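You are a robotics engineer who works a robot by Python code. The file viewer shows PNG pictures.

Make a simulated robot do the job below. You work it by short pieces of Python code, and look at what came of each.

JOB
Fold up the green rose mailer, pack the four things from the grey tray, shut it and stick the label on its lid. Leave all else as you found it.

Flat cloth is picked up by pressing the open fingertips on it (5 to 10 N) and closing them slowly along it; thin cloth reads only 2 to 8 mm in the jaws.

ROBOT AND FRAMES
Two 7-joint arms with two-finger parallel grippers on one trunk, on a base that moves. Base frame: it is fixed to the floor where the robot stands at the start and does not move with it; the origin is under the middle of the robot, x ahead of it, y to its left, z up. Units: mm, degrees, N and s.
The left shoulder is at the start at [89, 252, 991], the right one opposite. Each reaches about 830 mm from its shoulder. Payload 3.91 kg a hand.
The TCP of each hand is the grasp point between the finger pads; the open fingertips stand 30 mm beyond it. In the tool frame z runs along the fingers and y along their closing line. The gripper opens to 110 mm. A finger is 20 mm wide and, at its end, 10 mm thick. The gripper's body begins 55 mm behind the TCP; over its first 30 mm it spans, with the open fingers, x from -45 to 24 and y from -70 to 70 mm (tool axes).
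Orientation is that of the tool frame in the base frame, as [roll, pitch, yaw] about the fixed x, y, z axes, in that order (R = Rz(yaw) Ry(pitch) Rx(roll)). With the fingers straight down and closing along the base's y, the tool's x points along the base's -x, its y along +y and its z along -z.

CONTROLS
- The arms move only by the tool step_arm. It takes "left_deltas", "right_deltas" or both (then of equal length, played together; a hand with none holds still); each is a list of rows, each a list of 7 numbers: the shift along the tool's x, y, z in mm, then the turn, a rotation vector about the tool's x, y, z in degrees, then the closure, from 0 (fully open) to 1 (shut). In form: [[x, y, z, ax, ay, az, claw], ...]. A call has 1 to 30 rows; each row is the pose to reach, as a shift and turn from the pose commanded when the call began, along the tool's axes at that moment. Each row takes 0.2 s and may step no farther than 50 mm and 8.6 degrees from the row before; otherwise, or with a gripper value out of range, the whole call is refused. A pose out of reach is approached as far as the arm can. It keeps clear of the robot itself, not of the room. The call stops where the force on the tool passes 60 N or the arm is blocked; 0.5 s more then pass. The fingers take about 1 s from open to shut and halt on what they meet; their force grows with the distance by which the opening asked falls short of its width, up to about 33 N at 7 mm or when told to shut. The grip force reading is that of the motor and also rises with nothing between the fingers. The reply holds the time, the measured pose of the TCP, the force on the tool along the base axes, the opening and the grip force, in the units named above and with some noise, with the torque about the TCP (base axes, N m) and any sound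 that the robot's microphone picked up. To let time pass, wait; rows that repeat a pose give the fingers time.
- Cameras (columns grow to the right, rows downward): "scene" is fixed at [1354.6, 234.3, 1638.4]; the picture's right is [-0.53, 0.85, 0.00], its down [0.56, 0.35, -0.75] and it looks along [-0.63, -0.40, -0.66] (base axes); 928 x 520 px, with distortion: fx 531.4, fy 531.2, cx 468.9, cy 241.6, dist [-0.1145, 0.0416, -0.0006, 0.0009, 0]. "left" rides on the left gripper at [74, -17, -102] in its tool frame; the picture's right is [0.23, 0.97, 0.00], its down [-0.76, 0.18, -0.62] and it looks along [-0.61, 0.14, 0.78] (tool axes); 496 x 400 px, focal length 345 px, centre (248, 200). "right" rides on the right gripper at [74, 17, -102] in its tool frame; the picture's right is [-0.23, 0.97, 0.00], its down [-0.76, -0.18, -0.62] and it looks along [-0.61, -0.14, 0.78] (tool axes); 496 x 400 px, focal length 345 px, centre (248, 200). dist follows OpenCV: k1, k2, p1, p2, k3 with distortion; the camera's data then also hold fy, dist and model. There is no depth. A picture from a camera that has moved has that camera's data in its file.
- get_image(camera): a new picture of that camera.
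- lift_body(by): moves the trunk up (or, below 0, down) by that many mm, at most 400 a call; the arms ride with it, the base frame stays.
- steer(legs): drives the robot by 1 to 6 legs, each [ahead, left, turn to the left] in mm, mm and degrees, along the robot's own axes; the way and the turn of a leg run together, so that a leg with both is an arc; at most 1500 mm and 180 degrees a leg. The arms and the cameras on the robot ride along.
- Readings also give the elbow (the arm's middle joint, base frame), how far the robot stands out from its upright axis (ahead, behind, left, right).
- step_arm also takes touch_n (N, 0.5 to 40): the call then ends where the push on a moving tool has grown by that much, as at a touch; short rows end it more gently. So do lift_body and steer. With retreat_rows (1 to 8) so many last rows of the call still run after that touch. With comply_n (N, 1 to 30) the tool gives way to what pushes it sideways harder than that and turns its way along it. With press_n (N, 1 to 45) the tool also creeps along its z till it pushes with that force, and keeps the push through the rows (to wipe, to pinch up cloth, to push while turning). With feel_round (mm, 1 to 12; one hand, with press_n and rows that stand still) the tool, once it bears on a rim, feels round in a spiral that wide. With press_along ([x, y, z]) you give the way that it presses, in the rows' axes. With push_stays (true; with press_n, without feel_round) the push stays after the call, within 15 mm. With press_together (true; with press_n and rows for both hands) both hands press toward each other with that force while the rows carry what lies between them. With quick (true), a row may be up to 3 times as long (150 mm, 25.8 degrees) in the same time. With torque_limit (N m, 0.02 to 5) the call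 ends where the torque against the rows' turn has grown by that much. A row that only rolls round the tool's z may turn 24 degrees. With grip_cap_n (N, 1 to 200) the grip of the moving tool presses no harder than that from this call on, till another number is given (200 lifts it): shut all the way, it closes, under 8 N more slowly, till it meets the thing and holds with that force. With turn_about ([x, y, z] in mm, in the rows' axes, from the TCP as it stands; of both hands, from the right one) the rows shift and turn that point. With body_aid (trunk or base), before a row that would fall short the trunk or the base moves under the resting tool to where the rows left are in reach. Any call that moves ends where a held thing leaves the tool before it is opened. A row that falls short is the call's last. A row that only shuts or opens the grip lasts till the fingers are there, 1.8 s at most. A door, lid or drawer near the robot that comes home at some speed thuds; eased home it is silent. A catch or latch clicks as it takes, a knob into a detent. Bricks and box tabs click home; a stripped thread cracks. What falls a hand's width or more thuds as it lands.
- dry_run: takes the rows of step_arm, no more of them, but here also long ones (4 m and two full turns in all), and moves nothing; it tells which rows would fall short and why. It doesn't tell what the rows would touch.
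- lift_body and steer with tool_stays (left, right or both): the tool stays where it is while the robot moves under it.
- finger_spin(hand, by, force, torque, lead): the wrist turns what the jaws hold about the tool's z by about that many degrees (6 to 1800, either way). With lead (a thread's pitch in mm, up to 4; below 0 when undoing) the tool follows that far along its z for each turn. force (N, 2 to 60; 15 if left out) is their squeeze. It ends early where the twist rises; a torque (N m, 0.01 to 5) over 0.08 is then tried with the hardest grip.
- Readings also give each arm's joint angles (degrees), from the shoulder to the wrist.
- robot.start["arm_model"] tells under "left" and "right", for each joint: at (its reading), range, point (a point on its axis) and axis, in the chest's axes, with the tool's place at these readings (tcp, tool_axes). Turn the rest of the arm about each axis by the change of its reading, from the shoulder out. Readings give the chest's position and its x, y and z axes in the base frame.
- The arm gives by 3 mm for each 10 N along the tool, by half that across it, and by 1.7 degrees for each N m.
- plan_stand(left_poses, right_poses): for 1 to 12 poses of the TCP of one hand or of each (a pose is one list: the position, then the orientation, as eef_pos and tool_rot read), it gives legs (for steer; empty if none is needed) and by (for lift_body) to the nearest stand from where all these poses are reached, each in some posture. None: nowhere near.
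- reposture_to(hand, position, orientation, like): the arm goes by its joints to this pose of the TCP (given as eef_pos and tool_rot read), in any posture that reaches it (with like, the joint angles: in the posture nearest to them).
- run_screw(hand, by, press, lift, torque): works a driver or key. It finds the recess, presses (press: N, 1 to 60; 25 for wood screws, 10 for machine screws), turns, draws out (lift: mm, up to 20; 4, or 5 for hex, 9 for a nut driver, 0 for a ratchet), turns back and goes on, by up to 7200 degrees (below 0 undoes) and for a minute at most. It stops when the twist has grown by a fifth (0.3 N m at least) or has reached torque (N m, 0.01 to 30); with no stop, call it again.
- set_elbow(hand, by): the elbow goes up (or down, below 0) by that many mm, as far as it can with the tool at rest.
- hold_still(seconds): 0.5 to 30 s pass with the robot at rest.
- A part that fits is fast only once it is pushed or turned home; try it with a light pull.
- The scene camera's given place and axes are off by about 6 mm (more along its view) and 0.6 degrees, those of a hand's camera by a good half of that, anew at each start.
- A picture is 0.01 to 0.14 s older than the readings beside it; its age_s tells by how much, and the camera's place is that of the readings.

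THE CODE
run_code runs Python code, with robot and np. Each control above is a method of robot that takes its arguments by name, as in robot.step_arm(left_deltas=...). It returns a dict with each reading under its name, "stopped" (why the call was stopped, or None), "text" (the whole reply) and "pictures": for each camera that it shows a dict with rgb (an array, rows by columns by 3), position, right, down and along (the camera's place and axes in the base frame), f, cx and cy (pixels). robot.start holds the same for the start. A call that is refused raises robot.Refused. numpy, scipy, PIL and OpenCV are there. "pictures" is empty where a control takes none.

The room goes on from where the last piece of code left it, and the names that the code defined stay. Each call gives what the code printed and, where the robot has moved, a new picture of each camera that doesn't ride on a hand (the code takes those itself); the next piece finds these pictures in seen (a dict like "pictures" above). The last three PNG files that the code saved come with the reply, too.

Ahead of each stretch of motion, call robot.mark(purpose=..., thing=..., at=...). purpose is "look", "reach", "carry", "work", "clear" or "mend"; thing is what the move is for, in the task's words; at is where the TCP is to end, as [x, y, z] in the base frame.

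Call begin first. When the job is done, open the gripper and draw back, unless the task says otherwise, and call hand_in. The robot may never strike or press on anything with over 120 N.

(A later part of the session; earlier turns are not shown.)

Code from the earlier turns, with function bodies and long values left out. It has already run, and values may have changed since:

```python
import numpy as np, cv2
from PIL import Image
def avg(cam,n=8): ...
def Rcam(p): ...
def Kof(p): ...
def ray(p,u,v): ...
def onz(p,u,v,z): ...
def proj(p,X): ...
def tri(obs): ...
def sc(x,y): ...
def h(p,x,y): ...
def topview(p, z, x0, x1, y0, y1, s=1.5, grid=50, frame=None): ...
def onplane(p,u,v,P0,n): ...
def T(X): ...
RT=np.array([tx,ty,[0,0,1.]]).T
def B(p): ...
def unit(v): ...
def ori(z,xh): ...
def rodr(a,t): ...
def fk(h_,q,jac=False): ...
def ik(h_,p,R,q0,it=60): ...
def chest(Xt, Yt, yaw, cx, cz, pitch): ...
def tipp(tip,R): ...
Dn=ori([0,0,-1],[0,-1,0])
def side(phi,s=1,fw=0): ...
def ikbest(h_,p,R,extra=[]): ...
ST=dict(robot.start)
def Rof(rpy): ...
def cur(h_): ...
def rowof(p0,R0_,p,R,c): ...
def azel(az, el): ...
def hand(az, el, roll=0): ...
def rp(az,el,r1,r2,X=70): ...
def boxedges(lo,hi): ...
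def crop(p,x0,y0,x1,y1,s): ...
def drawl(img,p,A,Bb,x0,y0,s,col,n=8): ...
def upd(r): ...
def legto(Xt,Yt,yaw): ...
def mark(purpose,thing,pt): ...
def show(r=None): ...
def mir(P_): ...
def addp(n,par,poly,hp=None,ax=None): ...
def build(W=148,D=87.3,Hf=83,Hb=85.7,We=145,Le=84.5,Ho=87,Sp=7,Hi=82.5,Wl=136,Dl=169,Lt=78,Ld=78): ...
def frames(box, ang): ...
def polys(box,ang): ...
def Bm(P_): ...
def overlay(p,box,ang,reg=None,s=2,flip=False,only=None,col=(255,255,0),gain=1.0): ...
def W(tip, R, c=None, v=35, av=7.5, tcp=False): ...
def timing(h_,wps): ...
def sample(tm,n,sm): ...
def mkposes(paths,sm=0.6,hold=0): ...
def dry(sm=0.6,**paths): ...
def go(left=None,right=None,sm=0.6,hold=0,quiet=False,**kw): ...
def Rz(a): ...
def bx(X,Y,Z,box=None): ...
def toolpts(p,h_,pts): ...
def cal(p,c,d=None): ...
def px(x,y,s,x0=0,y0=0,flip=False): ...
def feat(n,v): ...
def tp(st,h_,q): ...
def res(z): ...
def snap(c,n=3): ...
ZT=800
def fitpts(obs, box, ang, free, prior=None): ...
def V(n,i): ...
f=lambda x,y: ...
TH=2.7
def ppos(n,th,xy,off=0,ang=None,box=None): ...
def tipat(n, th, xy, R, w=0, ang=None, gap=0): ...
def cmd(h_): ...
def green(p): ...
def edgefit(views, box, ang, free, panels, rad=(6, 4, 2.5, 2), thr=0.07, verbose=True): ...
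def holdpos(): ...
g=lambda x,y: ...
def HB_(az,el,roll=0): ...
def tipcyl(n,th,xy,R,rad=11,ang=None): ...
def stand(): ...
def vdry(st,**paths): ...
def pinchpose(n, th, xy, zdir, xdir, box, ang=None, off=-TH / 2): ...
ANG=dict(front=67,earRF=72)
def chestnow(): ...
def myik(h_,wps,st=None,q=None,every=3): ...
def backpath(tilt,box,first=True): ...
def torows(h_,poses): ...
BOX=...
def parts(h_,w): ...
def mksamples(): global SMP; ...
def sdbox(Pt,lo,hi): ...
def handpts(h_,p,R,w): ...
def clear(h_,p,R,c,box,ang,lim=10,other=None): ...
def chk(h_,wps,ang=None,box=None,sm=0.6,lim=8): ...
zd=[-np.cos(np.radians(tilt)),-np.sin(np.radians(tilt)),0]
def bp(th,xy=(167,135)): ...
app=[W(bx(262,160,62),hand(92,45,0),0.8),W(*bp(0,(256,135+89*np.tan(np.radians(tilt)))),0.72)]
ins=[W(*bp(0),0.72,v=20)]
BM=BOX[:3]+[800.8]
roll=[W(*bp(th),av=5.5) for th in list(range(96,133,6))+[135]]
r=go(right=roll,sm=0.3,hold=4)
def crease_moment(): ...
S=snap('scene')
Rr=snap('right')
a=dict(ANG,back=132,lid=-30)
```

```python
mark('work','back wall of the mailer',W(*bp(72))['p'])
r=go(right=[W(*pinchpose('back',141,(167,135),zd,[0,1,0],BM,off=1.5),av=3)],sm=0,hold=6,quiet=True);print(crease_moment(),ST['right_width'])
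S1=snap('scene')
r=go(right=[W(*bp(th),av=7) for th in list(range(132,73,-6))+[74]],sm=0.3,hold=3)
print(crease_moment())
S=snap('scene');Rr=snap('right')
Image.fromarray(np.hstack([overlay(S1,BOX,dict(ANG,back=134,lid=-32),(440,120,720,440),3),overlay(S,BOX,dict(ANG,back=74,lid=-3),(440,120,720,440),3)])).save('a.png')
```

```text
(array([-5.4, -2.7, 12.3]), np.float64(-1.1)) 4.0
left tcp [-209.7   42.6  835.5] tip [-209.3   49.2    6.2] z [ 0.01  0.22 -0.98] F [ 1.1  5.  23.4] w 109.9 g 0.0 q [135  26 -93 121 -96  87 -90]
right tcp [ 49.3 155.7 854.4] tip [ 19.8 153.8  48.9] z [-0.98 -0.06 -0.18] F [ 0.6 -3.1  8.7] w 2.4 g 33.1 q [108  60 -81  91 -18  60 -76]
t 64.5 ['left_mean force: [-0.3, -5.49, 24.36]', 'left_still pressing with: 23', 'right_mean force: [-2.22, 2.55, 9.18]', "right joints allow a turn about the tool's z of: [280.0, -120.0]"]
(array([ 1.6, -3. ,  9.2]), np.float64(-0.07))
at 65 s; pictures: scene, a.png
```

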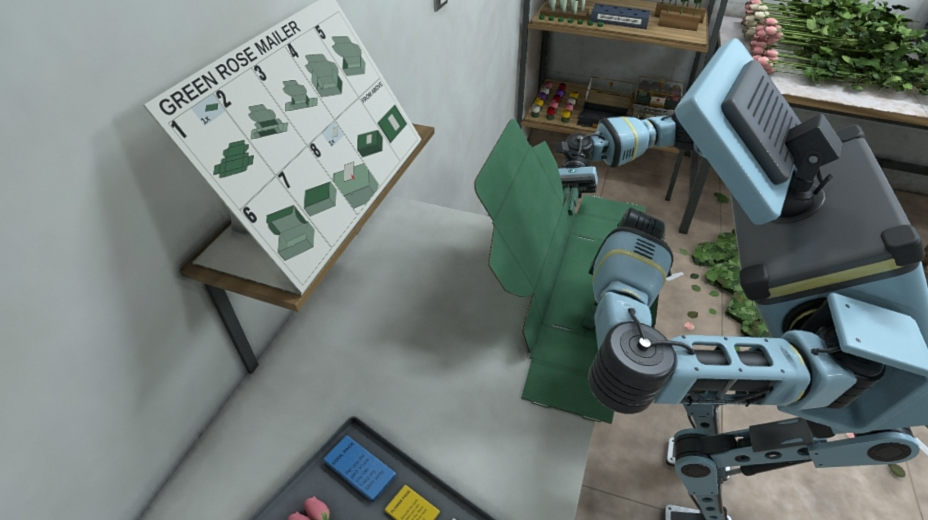

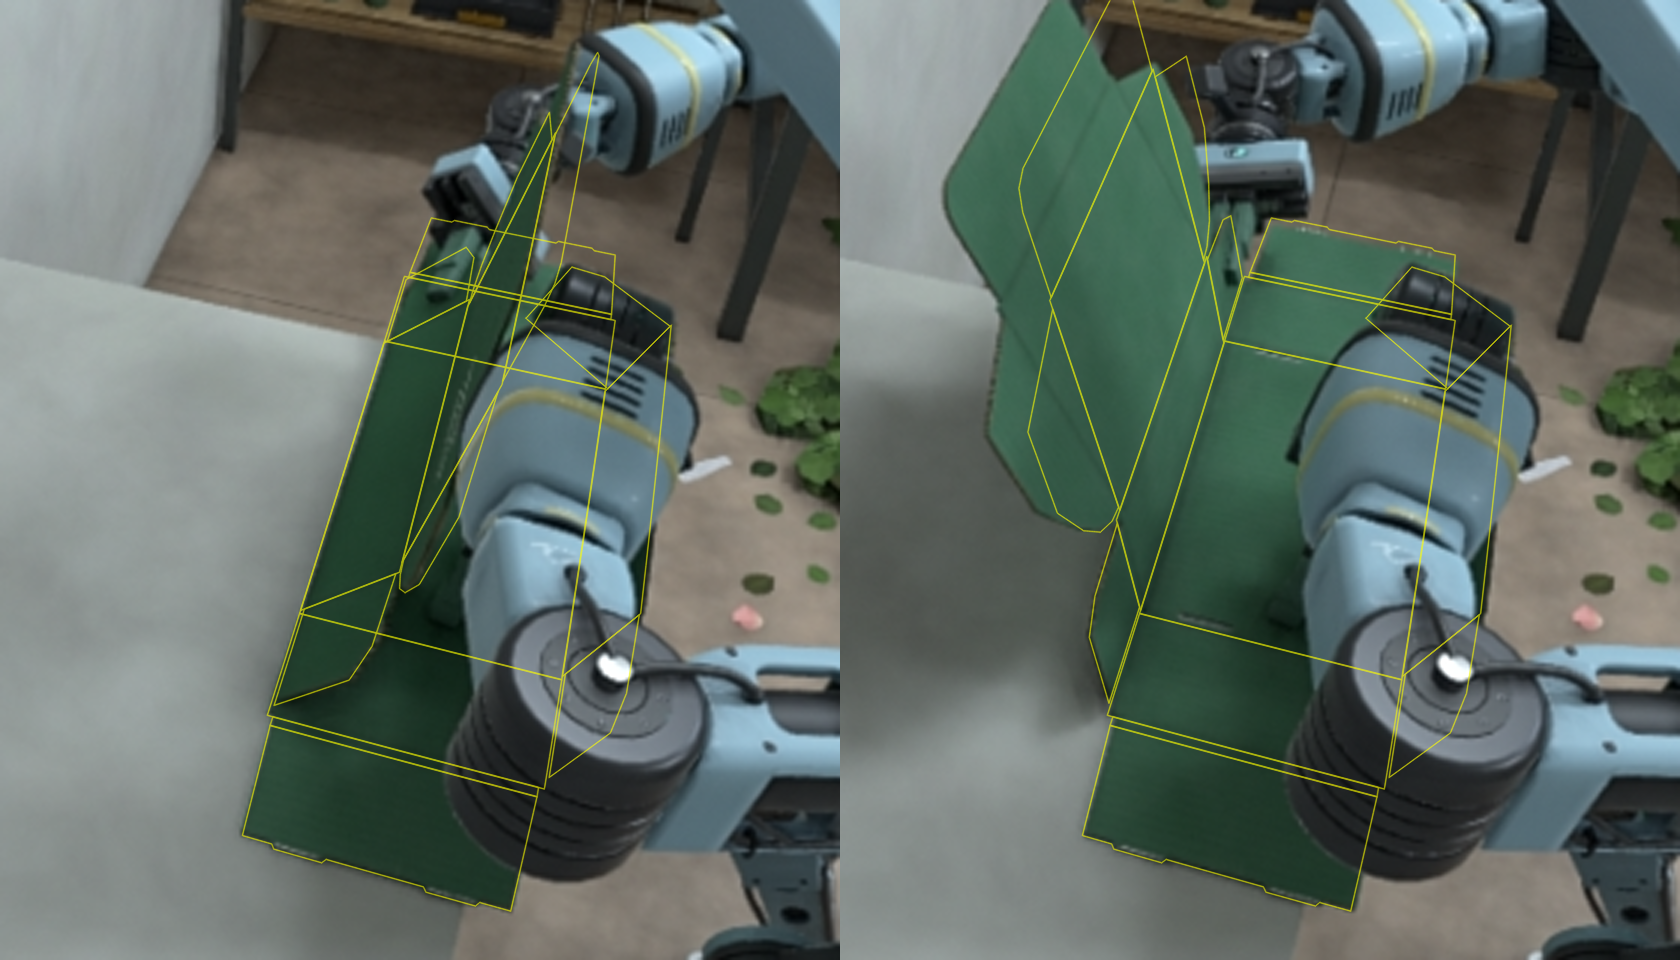

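```python
def wallpose(n,thw,a,s,hh,side=1,tilt=12):
    # a: out from the ear's crease, s: inward from the wall's plane, hh: height along the wall
    sy=1 if n=='back' else -1
    zd=[-side*np.cos(np.radians(tilt)),-sy*np.sin(np.radians(tilt)),0]
    return pinchpose(n,thw,(side*(144+a),sy*(87.6+hh)),zd,[0,sy,0],BOX[:3]+[801.3],off=s)
wo=52
def earsw(te,thw,r=60): return W(*wallpose('back',thw,r*np.cos(np.radians(te))+1.5*np.sin(np.radians(te)),r*np.sin(np.radians(te))-1.5*np.cos(np.radians(te))+wo/2,42),1-wo/110,v=16)
rel=[W(*bp(72),0.9),W(*wallpose('back',68,45,8,45),0.75,v=15),W(*wallpose('back',68,60,wo/2-2,42),1-wo/110,v=15)]
sw=[earsw(te,68) for te in list(range(15,140,12))+[146]]
for te,w in zip(list(range(15,140,12))+[146],sw): print(te,clear('right',w['p'],w['R'],w['c'],BOX,dict(ANG,back=68,lid=-12,earRB=te)))
if dry(right=rel+sw):
    mark('work','back right ear of the mailer',sw[-1]['p'])
    r=go(right=rel+sw,sm=0.3,hold=3)
    S=snap('scene');Rr=snap('right')
    a=dict(ANG,back=60,lid=-14,earRB=135)
    Image.fromarray(overlay(S,BOX,a,(420,100,720,440),3.2)).save('a.png')
    Image.fromarray(overlay(Rr,BOX,a,s=2,flip=False)).save('b.png')
```

```text
15 {'fing:earRB': 1}
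27 {'fing:earRB': 1}
39 {'fing:earRB': 1}
51 {'fing:earRB': 1}
63 {'fing:earRB': 1}
75 {'fing:earRB': 1}
87 {'fing:earRB': 0}
99 {'fing:earRB': -1}
111 {'fing:earRB': -1}
123 {'fing:earRB': -2}
135 {'fing:earRB': -2}
146 {'fing:earRB': -4}
dry 13 every row is in reach
left tcp [-206.9   42.3  833.9] tip [-206.4   48.7    4.6] z [ 0.02  0.21 -0.98] F [ 4.2  2.2 21.6] w 109.5 g 0.0 q [135  25 -92 121 -95  87 -90]
right tcp [-23.  104.3 858.7] tip [-52.2 102.3  52.3] z [-0.97 -0.07 -0.21] F [-0.5 -0.1  0.9] w 52.1 g 0.1 q [112  60 -86 108 -21  44 -64]
t 68.6 ['left_mean force: [-4.47, -2.74, 22.39]', 'left_still pressing with: 23', 'right_mean force: [-0.16, 0.38, 0.73]', "right joints allow a turn about the tool's z of: [280.0, -140.0]"]
at 69 s; pictures: scene, a.png, b.png
```

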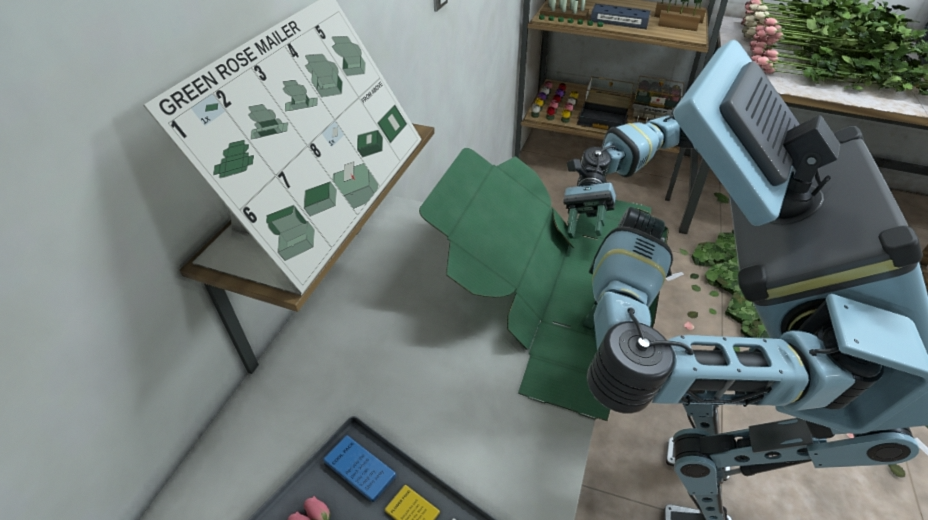

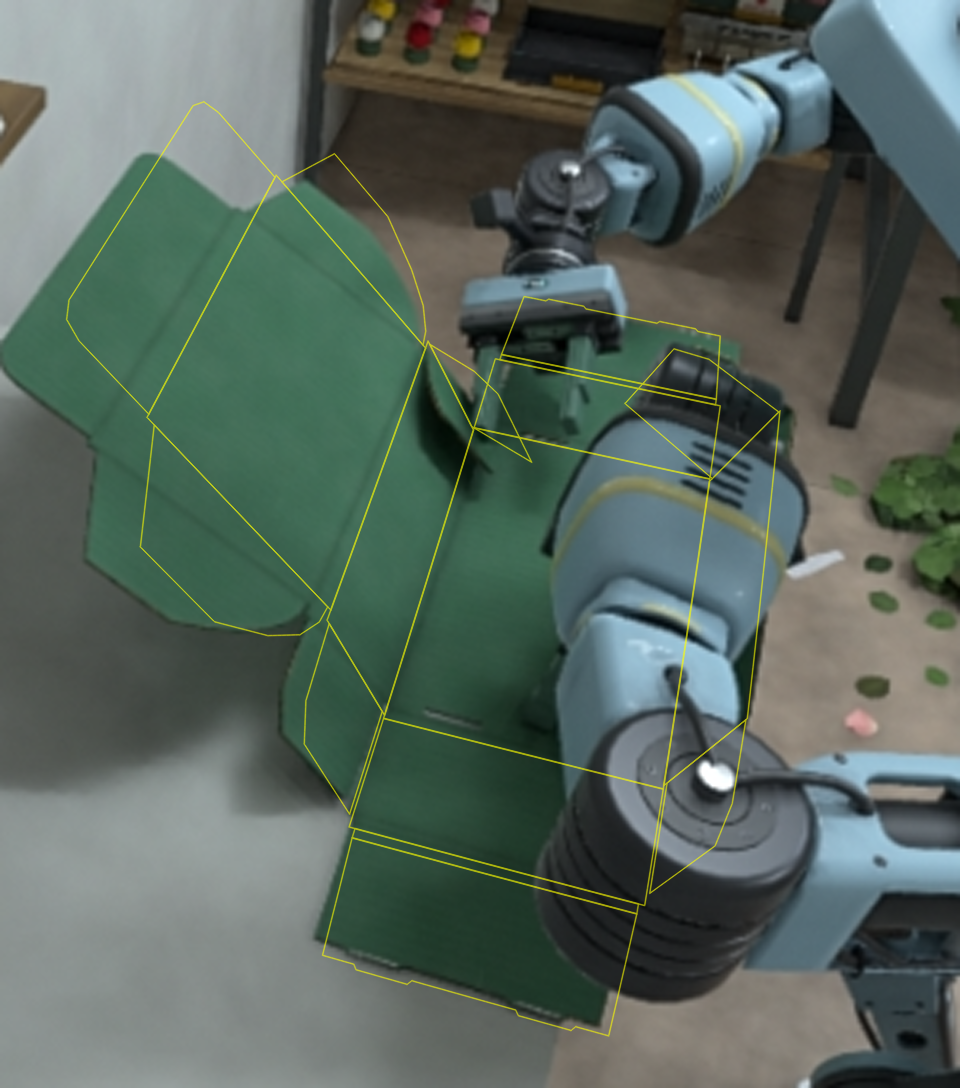

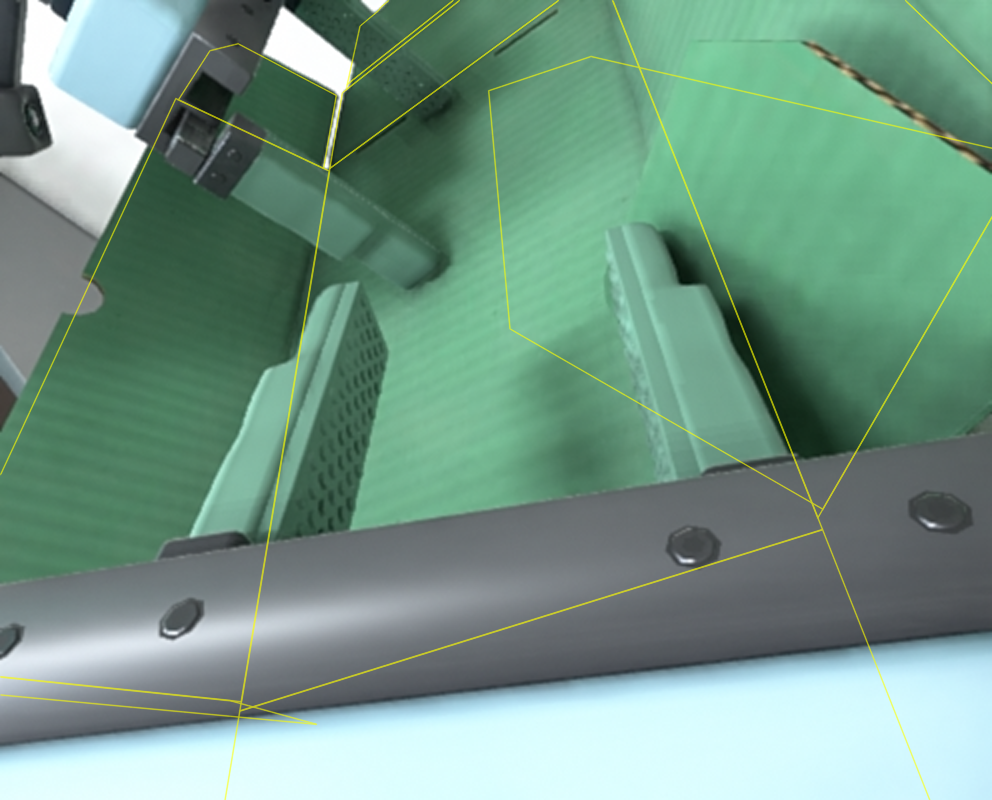

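```python
BOX,a=edgefit([S],[-143,52,-2.5,802.7],dict(ANG,back=48,lid=-16,earRB=140),['x','y','yaw','back','lid','tuck'],['inL','outL','earLB','dustL','tuck','dustR'],rad=(12,8,6,4,2.5,2))
ret=[earsw(te,60,62) for te in (120,100,80)]+[W(*wallpose('back',60,75,85,48),0.6,v=25)]
ret=[dict(w,v=22) for w in ret]
mark('clear','back right ear of the mailer',ret[-1]['p'])
r=go(right=ret,sm=0.4,hold=1)
S=snap('scene');Rr=snap('right')
BOX,ANG=edgefit([S],BOX,dict(a,back=55,earRB=75),['x','y','yaw','back','lid','tuck'],['inL','outL','earLB','dustL','tuck','dustR'],rad=(12,8,6,4,2.5,2))
Image.fromarray(overlay(S,BOX,ANG,(420,100,720,440),3.2)).save('a.png')
Image.fromarray(overlay(Rr,BOX,ANG,s=2,flip=False)).save('b.png')
```

```text
{'x': -141.6, 'y': 50.7, 'yaw': -2.6, 'back': 46.0, 'lid': -14.2, 'tuck': -2.2} rms 0.25 {'inL': 19, 'earLB': 7, 'dustL': 13, 'tuck': 29, 'dustR': 19}
left tcp [-206.9   42.3  833.9] tip [-206.4   48.7    4.6] z [ 0.02  0.21 -0.98] F [ 5.1  2.6 26.1] w 109.5 g 0.0 q [135  25 -93 121 -96  87 -90]
right tcp [109.2  82.3 890.2] tip [79.7 80.5 85. ] z [-0.98 -0.06 -0.17] F [ 0.3 -0.1  0.3] w 44.4 g 0.0 q [110  77 -83 105 -13  62 -62]
t 70.5 ['left_still pressing with: 23', "right joints allow a turn about the tool's z of: [240.0, -110.0]"]
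{'x': -141.6, 'y': 51.1, 'yaw': -2.5, 'back': 45.7, 'lid': -15.2, 'tuck': -0.8} rms 0.25 {'inL': 18, 'earLB': 7, 'dustL': 14, 'tuck': 29, 'dustR': 19}
at 71 s; pictures: scene, a.png, b.png
```

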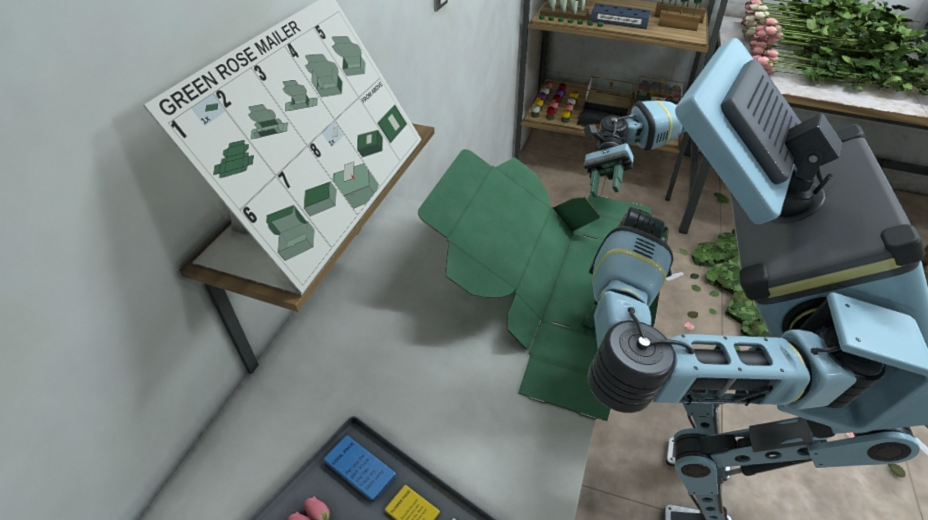

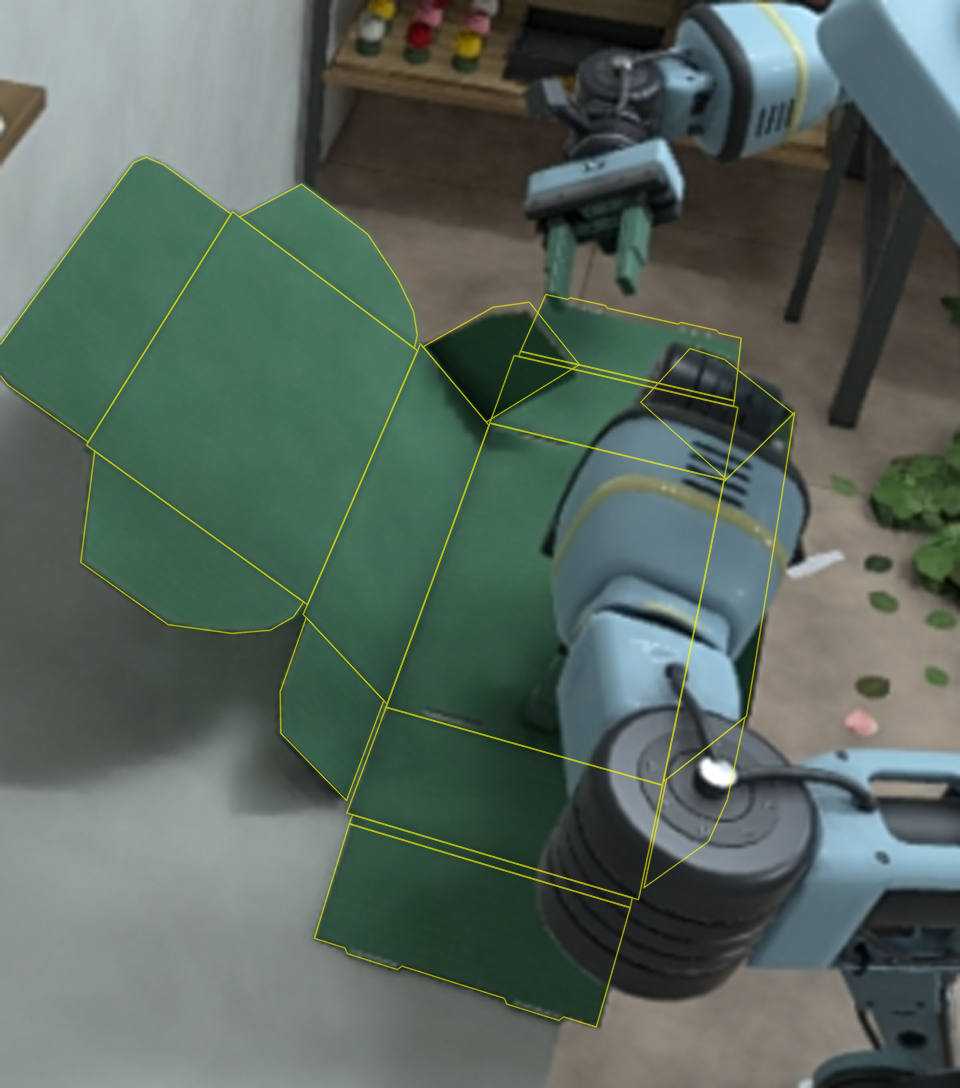

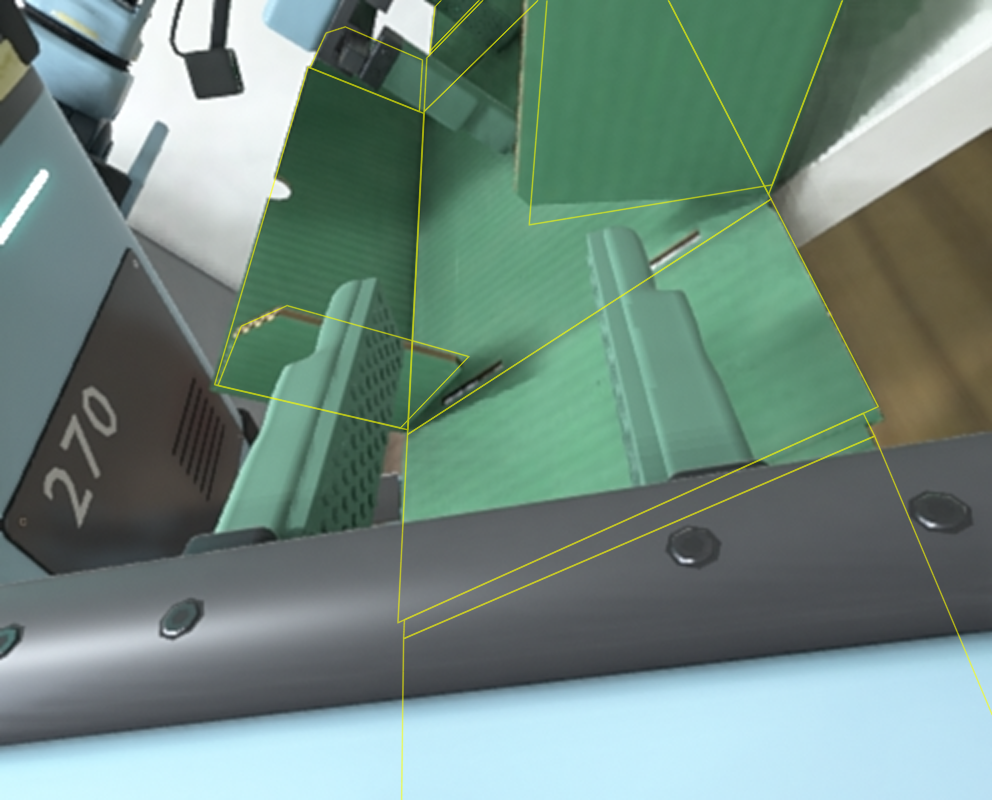

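```python
ANG.update(earRB=80,front=67,earRF=72)
def earpinch(thw,box,hh=3.5,s=50,lean=8,side=1,te=90):
    # fingers down along the ear's crease, closing across the ear
    a=dict(back=thw);n='earRB' if side>0 else 'earLB';l=np.radians(lean)
    zd=np.array([-side*np.sin(l),-np.cos(l),0]);p,R=pinchpose(n,te,(side*(144+s+(hh-3.5)*np.tan(l)),87.6+hh),zd,[side,0,0],box[:3]+[801.3],ang=a,off=0)
    return p,R
NB=[-182,68,7,802.7]
pre=[W(bx(215,50,165,NB),Rz(NB[2])@hand(90,55,-70),0.55),W(*earpinch(46,NB,hh=100,te=86),0.55)]
ins=[W(*earpinch(46,NB,hh=6,te=86),0.55,v=25)]
pull=[W(*earpinch(t,NB,hh=6),1.0) for t in (46,60,75,89)]
chk('right',pre+ins,box=NB)
for t,w in zip((46,60,75,89),pull): print(t,(w['p']+30*w['R'][:,2]).round(),w['R'][:,2].round(2),clear('right',w['p'],w['R'],.975,NB,dict(ANG,back=t,earRB=90)))
dry(right=pre+ins+pull)
myik('right',pre+ins+pull,every=5)
```

```text
46 [-46. 141. 841.] [ 0.07 -0.58 -0.81] {'fing:earRB': 0}
60 [-45. 132. 832.] [ 0.05 -0.37 -0.93] {'fing:earRB': 0}
75 [-44. 126. 820.] [ 0.01 -0.12 -0.99] {'fing:earRB': 0}
89 [-44. 123. 808.] [-0.01  0.12 -0.99] {'fing:base': 6, 'fing:earRB': 0, 'fing:outR': 6, 'fing:table': 7}
dry 33 right hand would fall short: row 19, 20 (row 19: joint 3, 6 at its end (1 is at the shoulder); short by 9.0 mm and 3.0 degrees; another posture of the arm reaches the last pose; with body_aid the robot looks for a place from which the rows are in reach)
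0 [76. 83. 91.] [108  74 -77 103 -18  65 -64] 0 elbow [ 420. -172.  959.]
5 [ 56. 101. 117.] [108  61 -60  96 -38  82 -75] 0 elbow [ 385. -110.  945.]
10 [ 39. 124. 144.] [117  51 -57  92 -54  92 -94] 0 elbow [347. -62. 967.]
15 [ 10. 153. 154.] [ 127   39  -64   83  -64  102 -116] 0 elbow [ 291.  -17. 1007.]
20 [-43. 191. 118.] [ 140   -1 -106   23  -55  115 -158] 70 elbow [  63.   24. 1061.]
25 [-44. 141.  41.] [ 133   12  -99   56  -56  115 -139] 1 elbow [ 139.   32. 1026.]
30 [-44. 126.  20.] [ 133   27  -91   93  -77   96 -119] 0 elbow [ 226.   14. 1025.]
32 [-44. 123.   8.] [ 132   32  -91  108  -91   89 -109] 0 elbow [ 254.    3. 1019.]
at 71 s; pictures: scene
```

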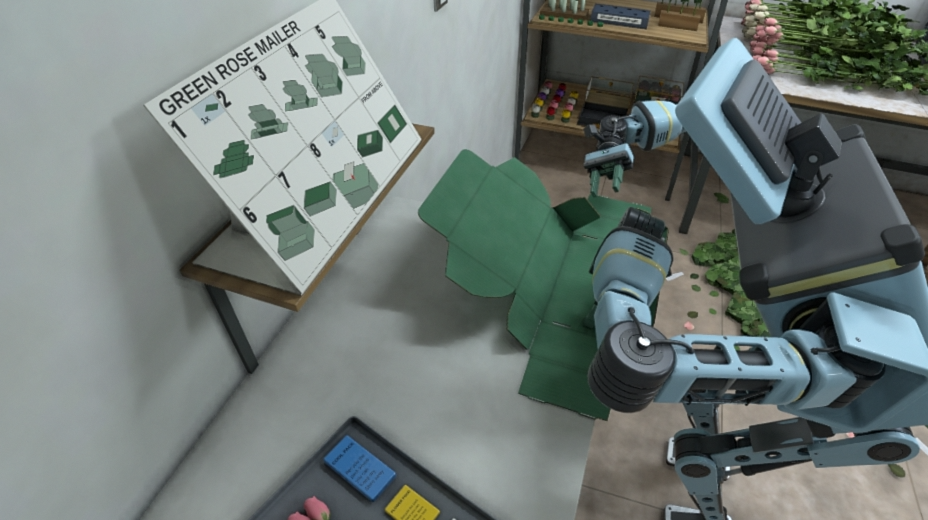

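```python
NB=[-180,62,6,802.7]
def HN(az,el,roll,box): return Rz(box[2])@hand(az,el,roll)
def mkpin(box,lean=11):
    pre=[W(bx(205,55,140,box),HN(90,55,-70,box),0.55),W(bx(149,68,125,box),Rz(box[2])@Dn,0.55)]
    ins=[W(bx(149,62,70,box),HN(0,104,180,box),0.55),W(*earpinch(46,box,hh=6,te=87,lean=lean),0.55,v=25)]
    pull=[W(*earpinch(t,box,hh=6,lean=lean),1.0) for t in (46,60,75,88)]
    return pre,ins,pull
pre,ins,pull=mkpin(NB)
chk('right',pre+ins,box=NB)
for t,w in zip((46,60,75,88),pull): print(t,(w['p']+30*w['R'][:,2]).round(),w['R'][:,2].round(2),clear('right',w['p'],w['R'],.975,NB,dict(ANG,back=t,earRB=90),lim=20))
dry(right=pre+ins+pull)
myik('right',pre+ins+pull,every=4)
# left hand: ears with an upright or leaning finger, then the side
def earL(n,th,R,ang,box,xy):
    a=dict(ang);a[n]=th;Rr_,t=frames(box,a)[n];return Rr_@np.array([*xy,-TH-11])+t-[0,0,ZT]
A2=dict(ANG,back=88,earRB=90)
for az,el in [(0,70),(-90,60),(-90,40)]:
    R_=HN(az,el,180 if az==0 else 90,NB)
    path=[W(bx(-100,0,130,NB),Rz(NB[2])@Dn,1.0),W(bx(-200,-130,120,NB),R_)]+[W(earL('earLF',th,R_,A2,NB,(-204,-130)),R_) for th in range(-15,150,20)]
    print(az,el,R_[:,0].round(2),end=' ');dry(left=path)
```

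```text
46 [-43. 132. 841.] [ 0.06 -0.54 -0.84] {'fing:earRB': 0, 'body:earRB': 11}
60 [-42. 124. 832.] [ 0.03 -0.32 -0.95] {'fing:earRB': 0, 'body:earRB': 11}
75 [-41. 117. 820.] [ 0.01 -0.07 -1.  ] {'fing:base': 18, 'fing:earRB': 0, 'body:earRB': 11, 'fing:outR': 18, 'fing:table': 20}
88 [-41. 114. 809.] [-0.02  0.16 -0.99] {'fing:base': 6, 'fing:earRB': 0, 'body:earRB': 11, 'fing:outR': 6, 'fing:table': 8}
dry 32 every row is in reach
0 [75. 83. 89.] [108  74 -77 103 -18  65 -64] 0 elbow [ 420. -172.  958.]
4 [ 57.  95. 104.] [106  64 -62  98 -35  77 -73] 0 elbow [ 393. -124.  943.]
8 [ 41. 111. 118.] [111  55 -58  95 -49  87 -86] 0 elbow [363. -82. 949.]
12 [ 25. 130. 133.] [ 118   50  -58   96  -62   91 -103] 0 elbow [340. -55. 972.]
16 [ -8. 141. 132.] [ 129   39  -68   94  -73   99 -113] 0 elbow [ 288.  -16. 1015.]
20 [-38. 142.  93.] [ 136   25  -83   86  -75  106 -120] 0 elbow [ 215.   14. 1046.]
24 [-41. 133.  41.] [ 130   16  -90   64  -63  115 -132] 0 elbow [ 164.   31. 1010.]
28 [-41. 121.  27.] [ 132   26  -90   89  -73  100 -119] 0 elbow [ 219.   16. 1022.]
31 [-41. 114.   9.] [ 132   34  -90  112  -93   89 -106] 0 elbow [ 2.610e+02 -1.000e+00  1.017e+03]
0 70 [ 0.1  -0.93 -0.34] dry 17 left hand would fall short: row 8, 9, 10, 11, 12, 13, 14, 15 (row 8: the arm would meet the robot's body; short by 14.0 mm and 2.0 degrees; another posture of the arm reaches the last pose; with body_aid the robot looks for a place from which the rows are in reach)
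-90 60 [ 0.1  -0.99  0.  ] dry 17 left hand would fall short: row 10, 11, 12 (row 10: joint 4 at its end (1 is at the shoulder); short by 5.0 mm and 1.0 degrees; another posture of the arm reaches the last pose; with body_aid the robot looks for a place from which the rows are in reach)
-90 40 [ 0.1  -0.99  0.  ] dry 19 left hand would fall short: row 13 (row 13: joint 4 at its end (1 is at the shoulder); short by 33.0 mm and 0.0 degrees; another posture of the arm reaches the last pose; with body_aid the robot looks for a place from which the rows are in reach)
at 71 s; pictures: scene
```

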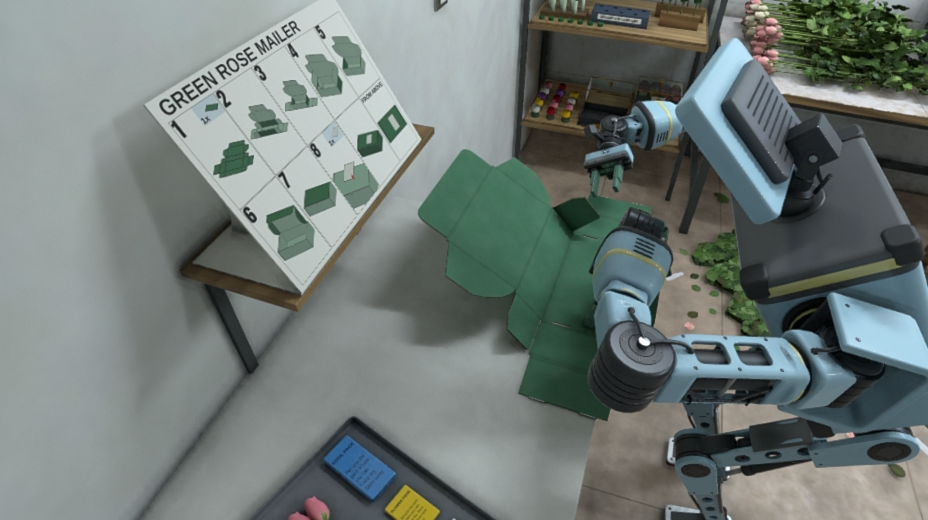

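```python
h0=holdpos();print(h0)
p0,R0_=cur('left')
mark('work','green rose mailer',bx(h0[0],h0[1],ZT+33,NB))
Lp=[W(bx(h0[0]-1.5,h0[1],h0[2],NB),Rz(NB[2]-BOX[2]+.5)@R0_,v=5,av=1.5)]
r=go(left=Lp,sm=0.5,hold=2,press_n=22,push_stays=True,press_along=[float(v) for v in R0_.T@[0,0,-1]])
S=snap('scene');Rr=snap('right')
BOX,ANG=edgefit([S],NB,ANG,['x','y','yaw','back','lid'],['inL','outL','earLB','dustL','tuck','dustR'],rad=(10,8,6,4,2.5,2))
print(holdpos())
Image.fromarray(overlay(S,BOX,ANG,(420,100,720,440),3.2)).save('a.png')
Image.fromarray(overlay(Rr,BOX,ANG,s=2,flip=False)).save('b.png')
```

```text
[-64.56905641  -5.22438758   4.59987628]
left tcp [-243.1   42.8  833.8] tip [-243.6   49.1    4.5] z [-0.02  0.21 -0.98] F [ 8.3  1.9 21.3] w 109.2 g 0.0 q [135  31 -93 124 -95  88 -84]
right tcp [109.6  82.7 890.1] tip [80.1 80.9 84.9] z [-0.98 -0.06 -0.17] F [-0.3 -0.8 -0.1] w 44.4 g 0.2 q [111  77 -83 105 -13  62 -62]
t 72.8 ['left_mean force: [-8.38, -3.19, 21.43]', 'left_still pressing with: 22', 'right_mean force: [-0.18, -0.01, -0.07]', "left joints allow a turn about the tool's z of: [90.0, -260.0]"]
{'x': -175.9, 'y': 58.9, 'yaw': 4.4, 'back': 45.1, 'lid': -15.6} rms 0.24 {'inL': 19, 'earLB': 6, 'dustL': 12, 'tuck': 29, 'dustR': 19}
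[-68.18397732  -4.61677244   4.46654757]
at 73 s; pictures: scene, a.png, b.png
```

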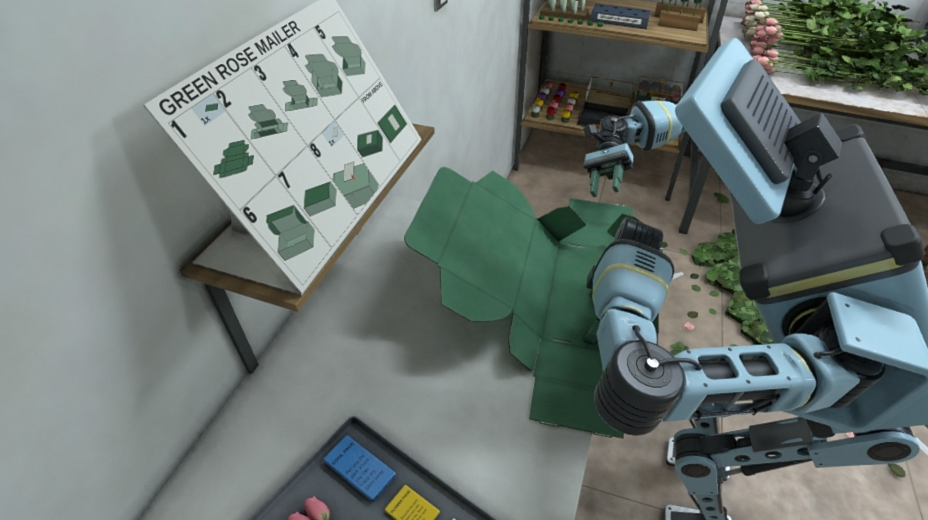

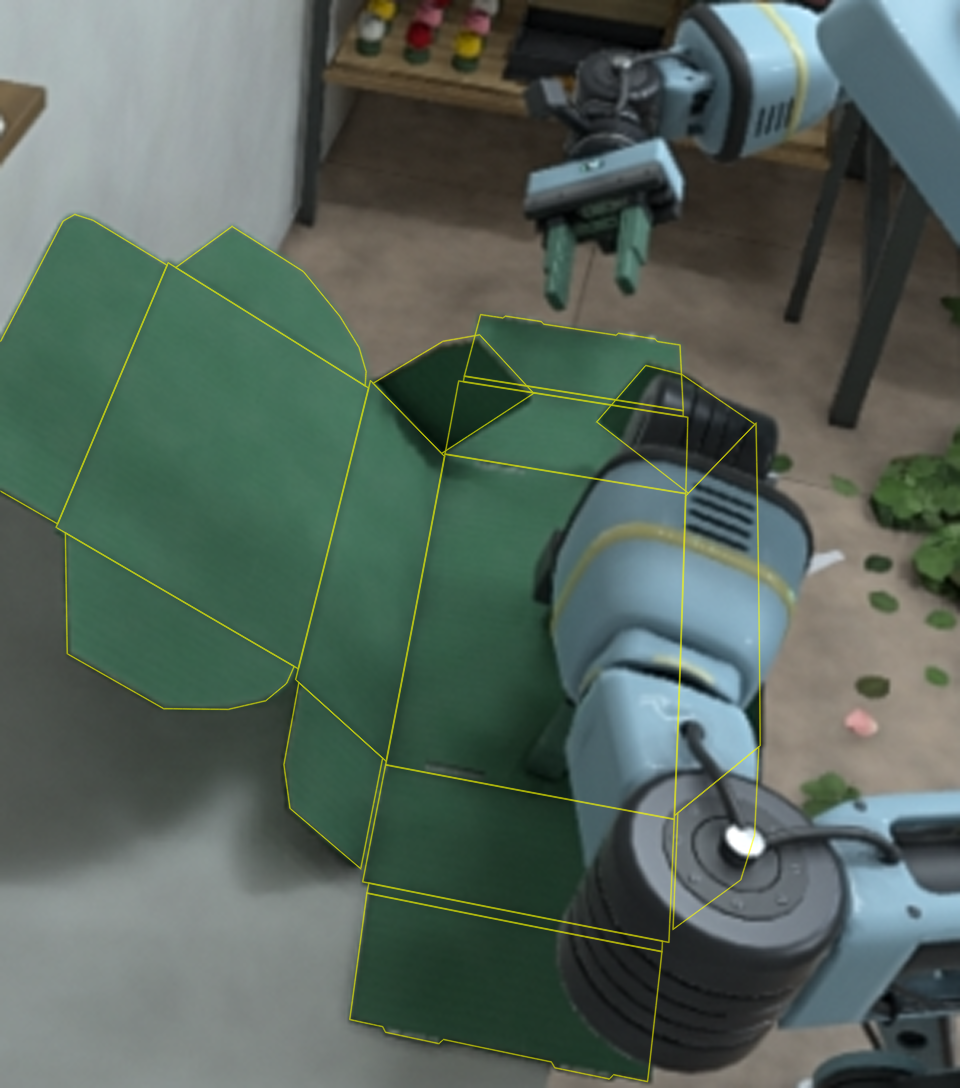

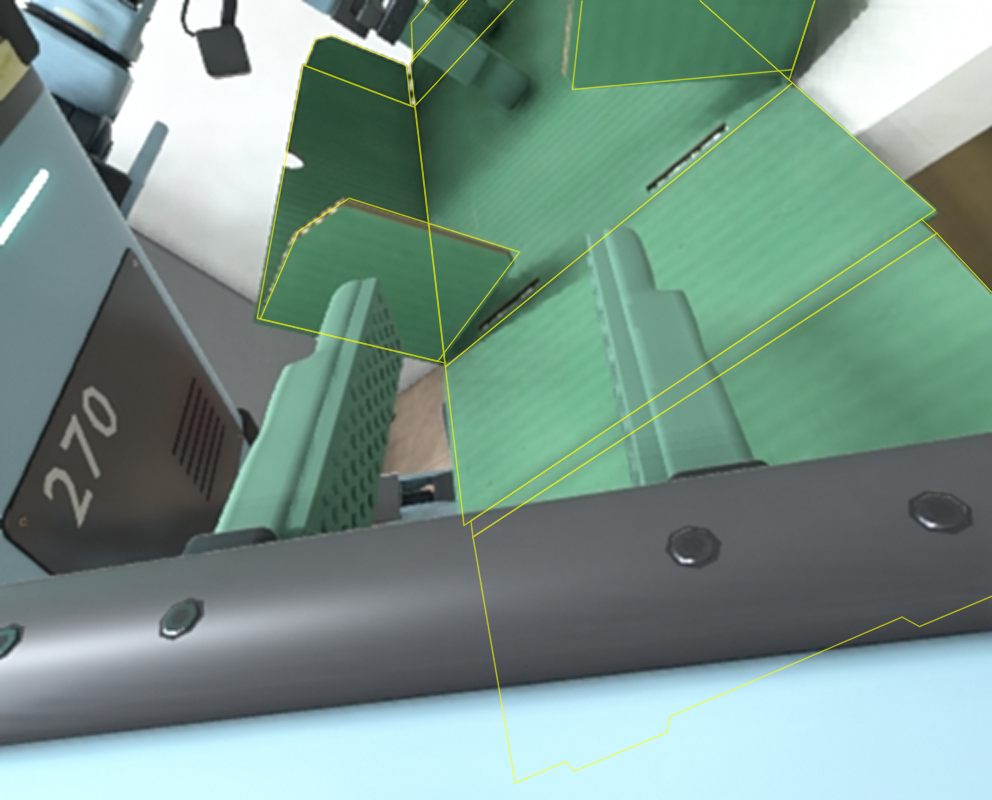

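```python
def mkpin(box,lean=11,hh=2.2):
    pre=[W(bx(205,55,140,box),HN(90,55,-70,box),0.55),W(bx(149,68,125,box),Rz(box[2])@Dn,0.55)]
    ins=[W(bx(149,62,70,box),HN(0,104,180,box),0.6),W(*earpinch(47,box,hh=hh,te=89,lean=lean),0.7,v=25)]
    pull=[W(*earpinch(t,box,hh=hh,lean=lean),1.0,av=6) for t in (47,54,61,68,75,82,88)]
    return pre,ins,pull
pre,ins,pull=mkpin(BOX)
chk('right',pre+ins,lim=5)
if dry(right=pre+ins+pull):
    mark('reach','right back ear of the mailer',ins[-1]['p'])
    r=go(right=pre+ins)
    Rr=snap('right')
    Image.fromarray(overlay(Rr,BOX,ANG,s=2,flip=True)).save('b.png')
    print((ins[-1]['p']).round(1))
```

```text
23 [145.  53.  37.] {'fing:earRB': 3}
dry 33 every row is in reach
left tcp [-244.6   42.5  832.5] tip [-245.1   48.8    3.2] z [-0.02  0.21 -0.98] F [ 6.4  2.3 23.2] w 109.3 g 0.0 q [134  31 -93 124 -95  88 -84]
right tcp [-36.6 134.5 863. ] tip [-35.4 118.5  37.6] z [ 0.04 -0.53 -0.85] F [-1.1  0.3 -0.5] w 33.5 g 0.0 q [ 135   19 -100   70  -55  108 -130]
t 78.1 ['left_still pressing with: 22', "right joints allow a turn about the tool's z of: [320.0, -40.0]"]
[-36.6 138.4 862.3]
at 78 s; pictures: scene, b.png
```

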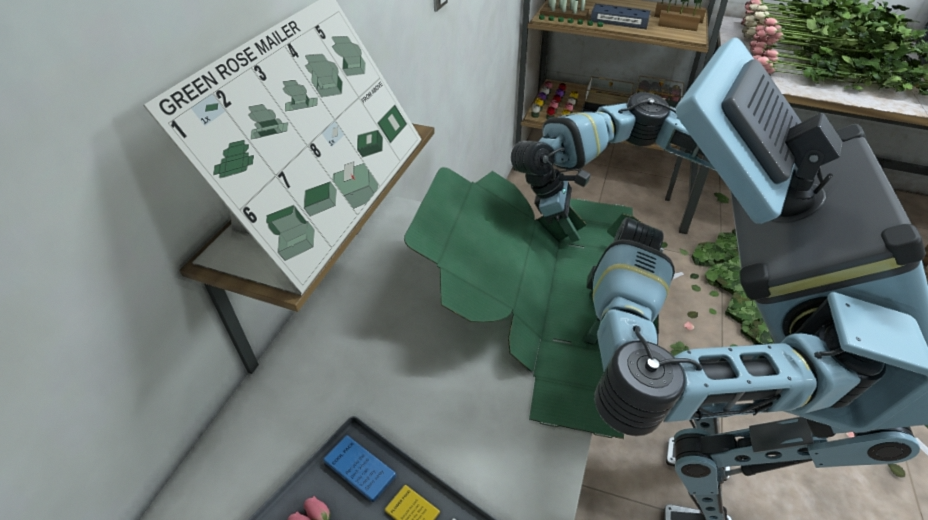

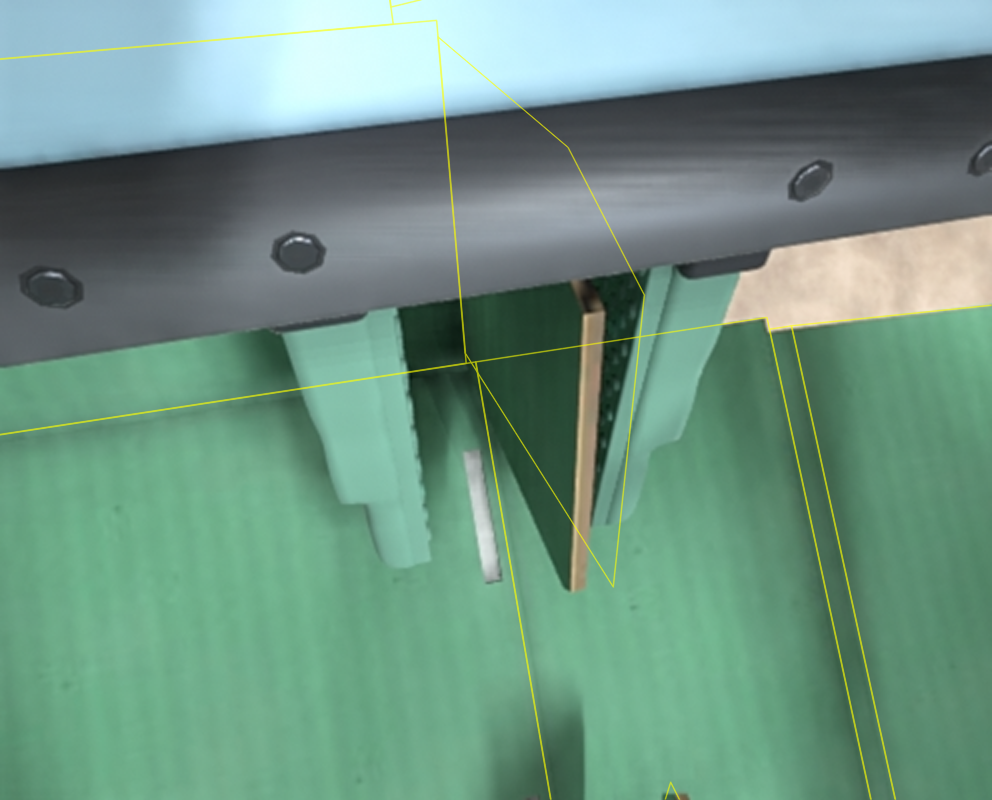

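```python
mark('work','back wall of the mailer',pull[-1]['p'])
w0=W(*earpinch(45.5,BOX,hh=2.2,lean=11),0.85);w1=W(*earpinch(45.5,BOX,hh=2.2,lean=11),1.0)
r=go(right=[w0,w1],sm=0,hold=2,quiet=True);print(ST['right_width'],cur('right')[0]-w1['p'],RT.T@np.array(ST['right_mean force']))
r=go(right=pull[1:],sm=0.3,hold=2)
p0,R0_=cur('right')
r=go(right=[dict(p=p0,R=R0_,c=None,v=10,av=5,t=4)],press_n=20,push_stays=True,press_along=[float(v) for v in R0_.T@[0,0,-1]])
S=snap('scene');Rr=snap('right')
ANG.update(back=88,earRB=90,lid=-10)
BOX,ANG=edgefit([S],BOX,ANG,['x','y','yaw','back','lid'],['inL','outL','earLB','dustL','tuck','dustR'],rad=(8,6,4,2.5,2))
Image.fromarray(overlay(S,BOX,ANG,(420,100,720,440),3.2)).save('a.png')
Image.fromarray(overlay(Rr,BOX,ANG,s=2,flip=True)).save('b.png')
```

```text
2.3 [-0.09011261  1.40305096 -0.65407302] [2.48319176 0.89741779 0.32      ]
left tcp [-246.    40.9  834.2] tip [-246.6   47.1    4.9] z [-0.02  0.21 -0.98] F [ 2.  -0.4 22.6] w 109.4 g 0.1 q [134  31 -93 124 -95  88 -84]
right tcp [-35.2 104.7 835.3] tip [-35.6 109.5   5.7] z [-0.01  0.16 -0.99] F [3.5 1.7 2.6] w 2.3 g 32.9 q [ 144   33 -105  114  -87   77 -103]
t 81.5 ['left_mean force: [-2.52, 0.76, 22.11]', 'left_still pressing with: 22', 'right_mean force: [-3.57, -3.19, 2.31]', "right joints allow a turn about the tool's z of: [280.0, -60.0]"]
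left tcp [-246.1   40.7  834.2] tip [-246.6   47.1    4.9] z [-0.02  0.21 -0.98] F [ 2.3  1.2 20.8] w 109.4 g 0.1 q [134  31 -93 124 -96  88 -84]
right tcp [-34.9 103.8 834.6] tip [-35.3 109.4   5.1] z [-0.01  0.19 -0.98] F [ 5.6 -3.8 19.9] w 2.6 g 33.7 q [ 144   34 -105  115  -89   77 -102]
t 82.5 ['left_mean force: [-2.29, -1.57, 20.72]', 'left_still pressing with: 22', 'right_mean force: [-5.94, -0.16, 13.79]', 'right_still pressing with: 20', "right joints allow a turn about the tool's z of: [270.0, -60.0]"]
{'x': -176.9, 'y': 59.3, 'yaw': 4.7, 'back': 89.9, 'lid': -16.4} rms 0.31 {'inL': 18, 'outL': 5, 'earLB': 7, 'dustL': 14, 'tuck': 29, 'dustR': 17}
at 83 s; pictures: scene, a.png, b.png
```

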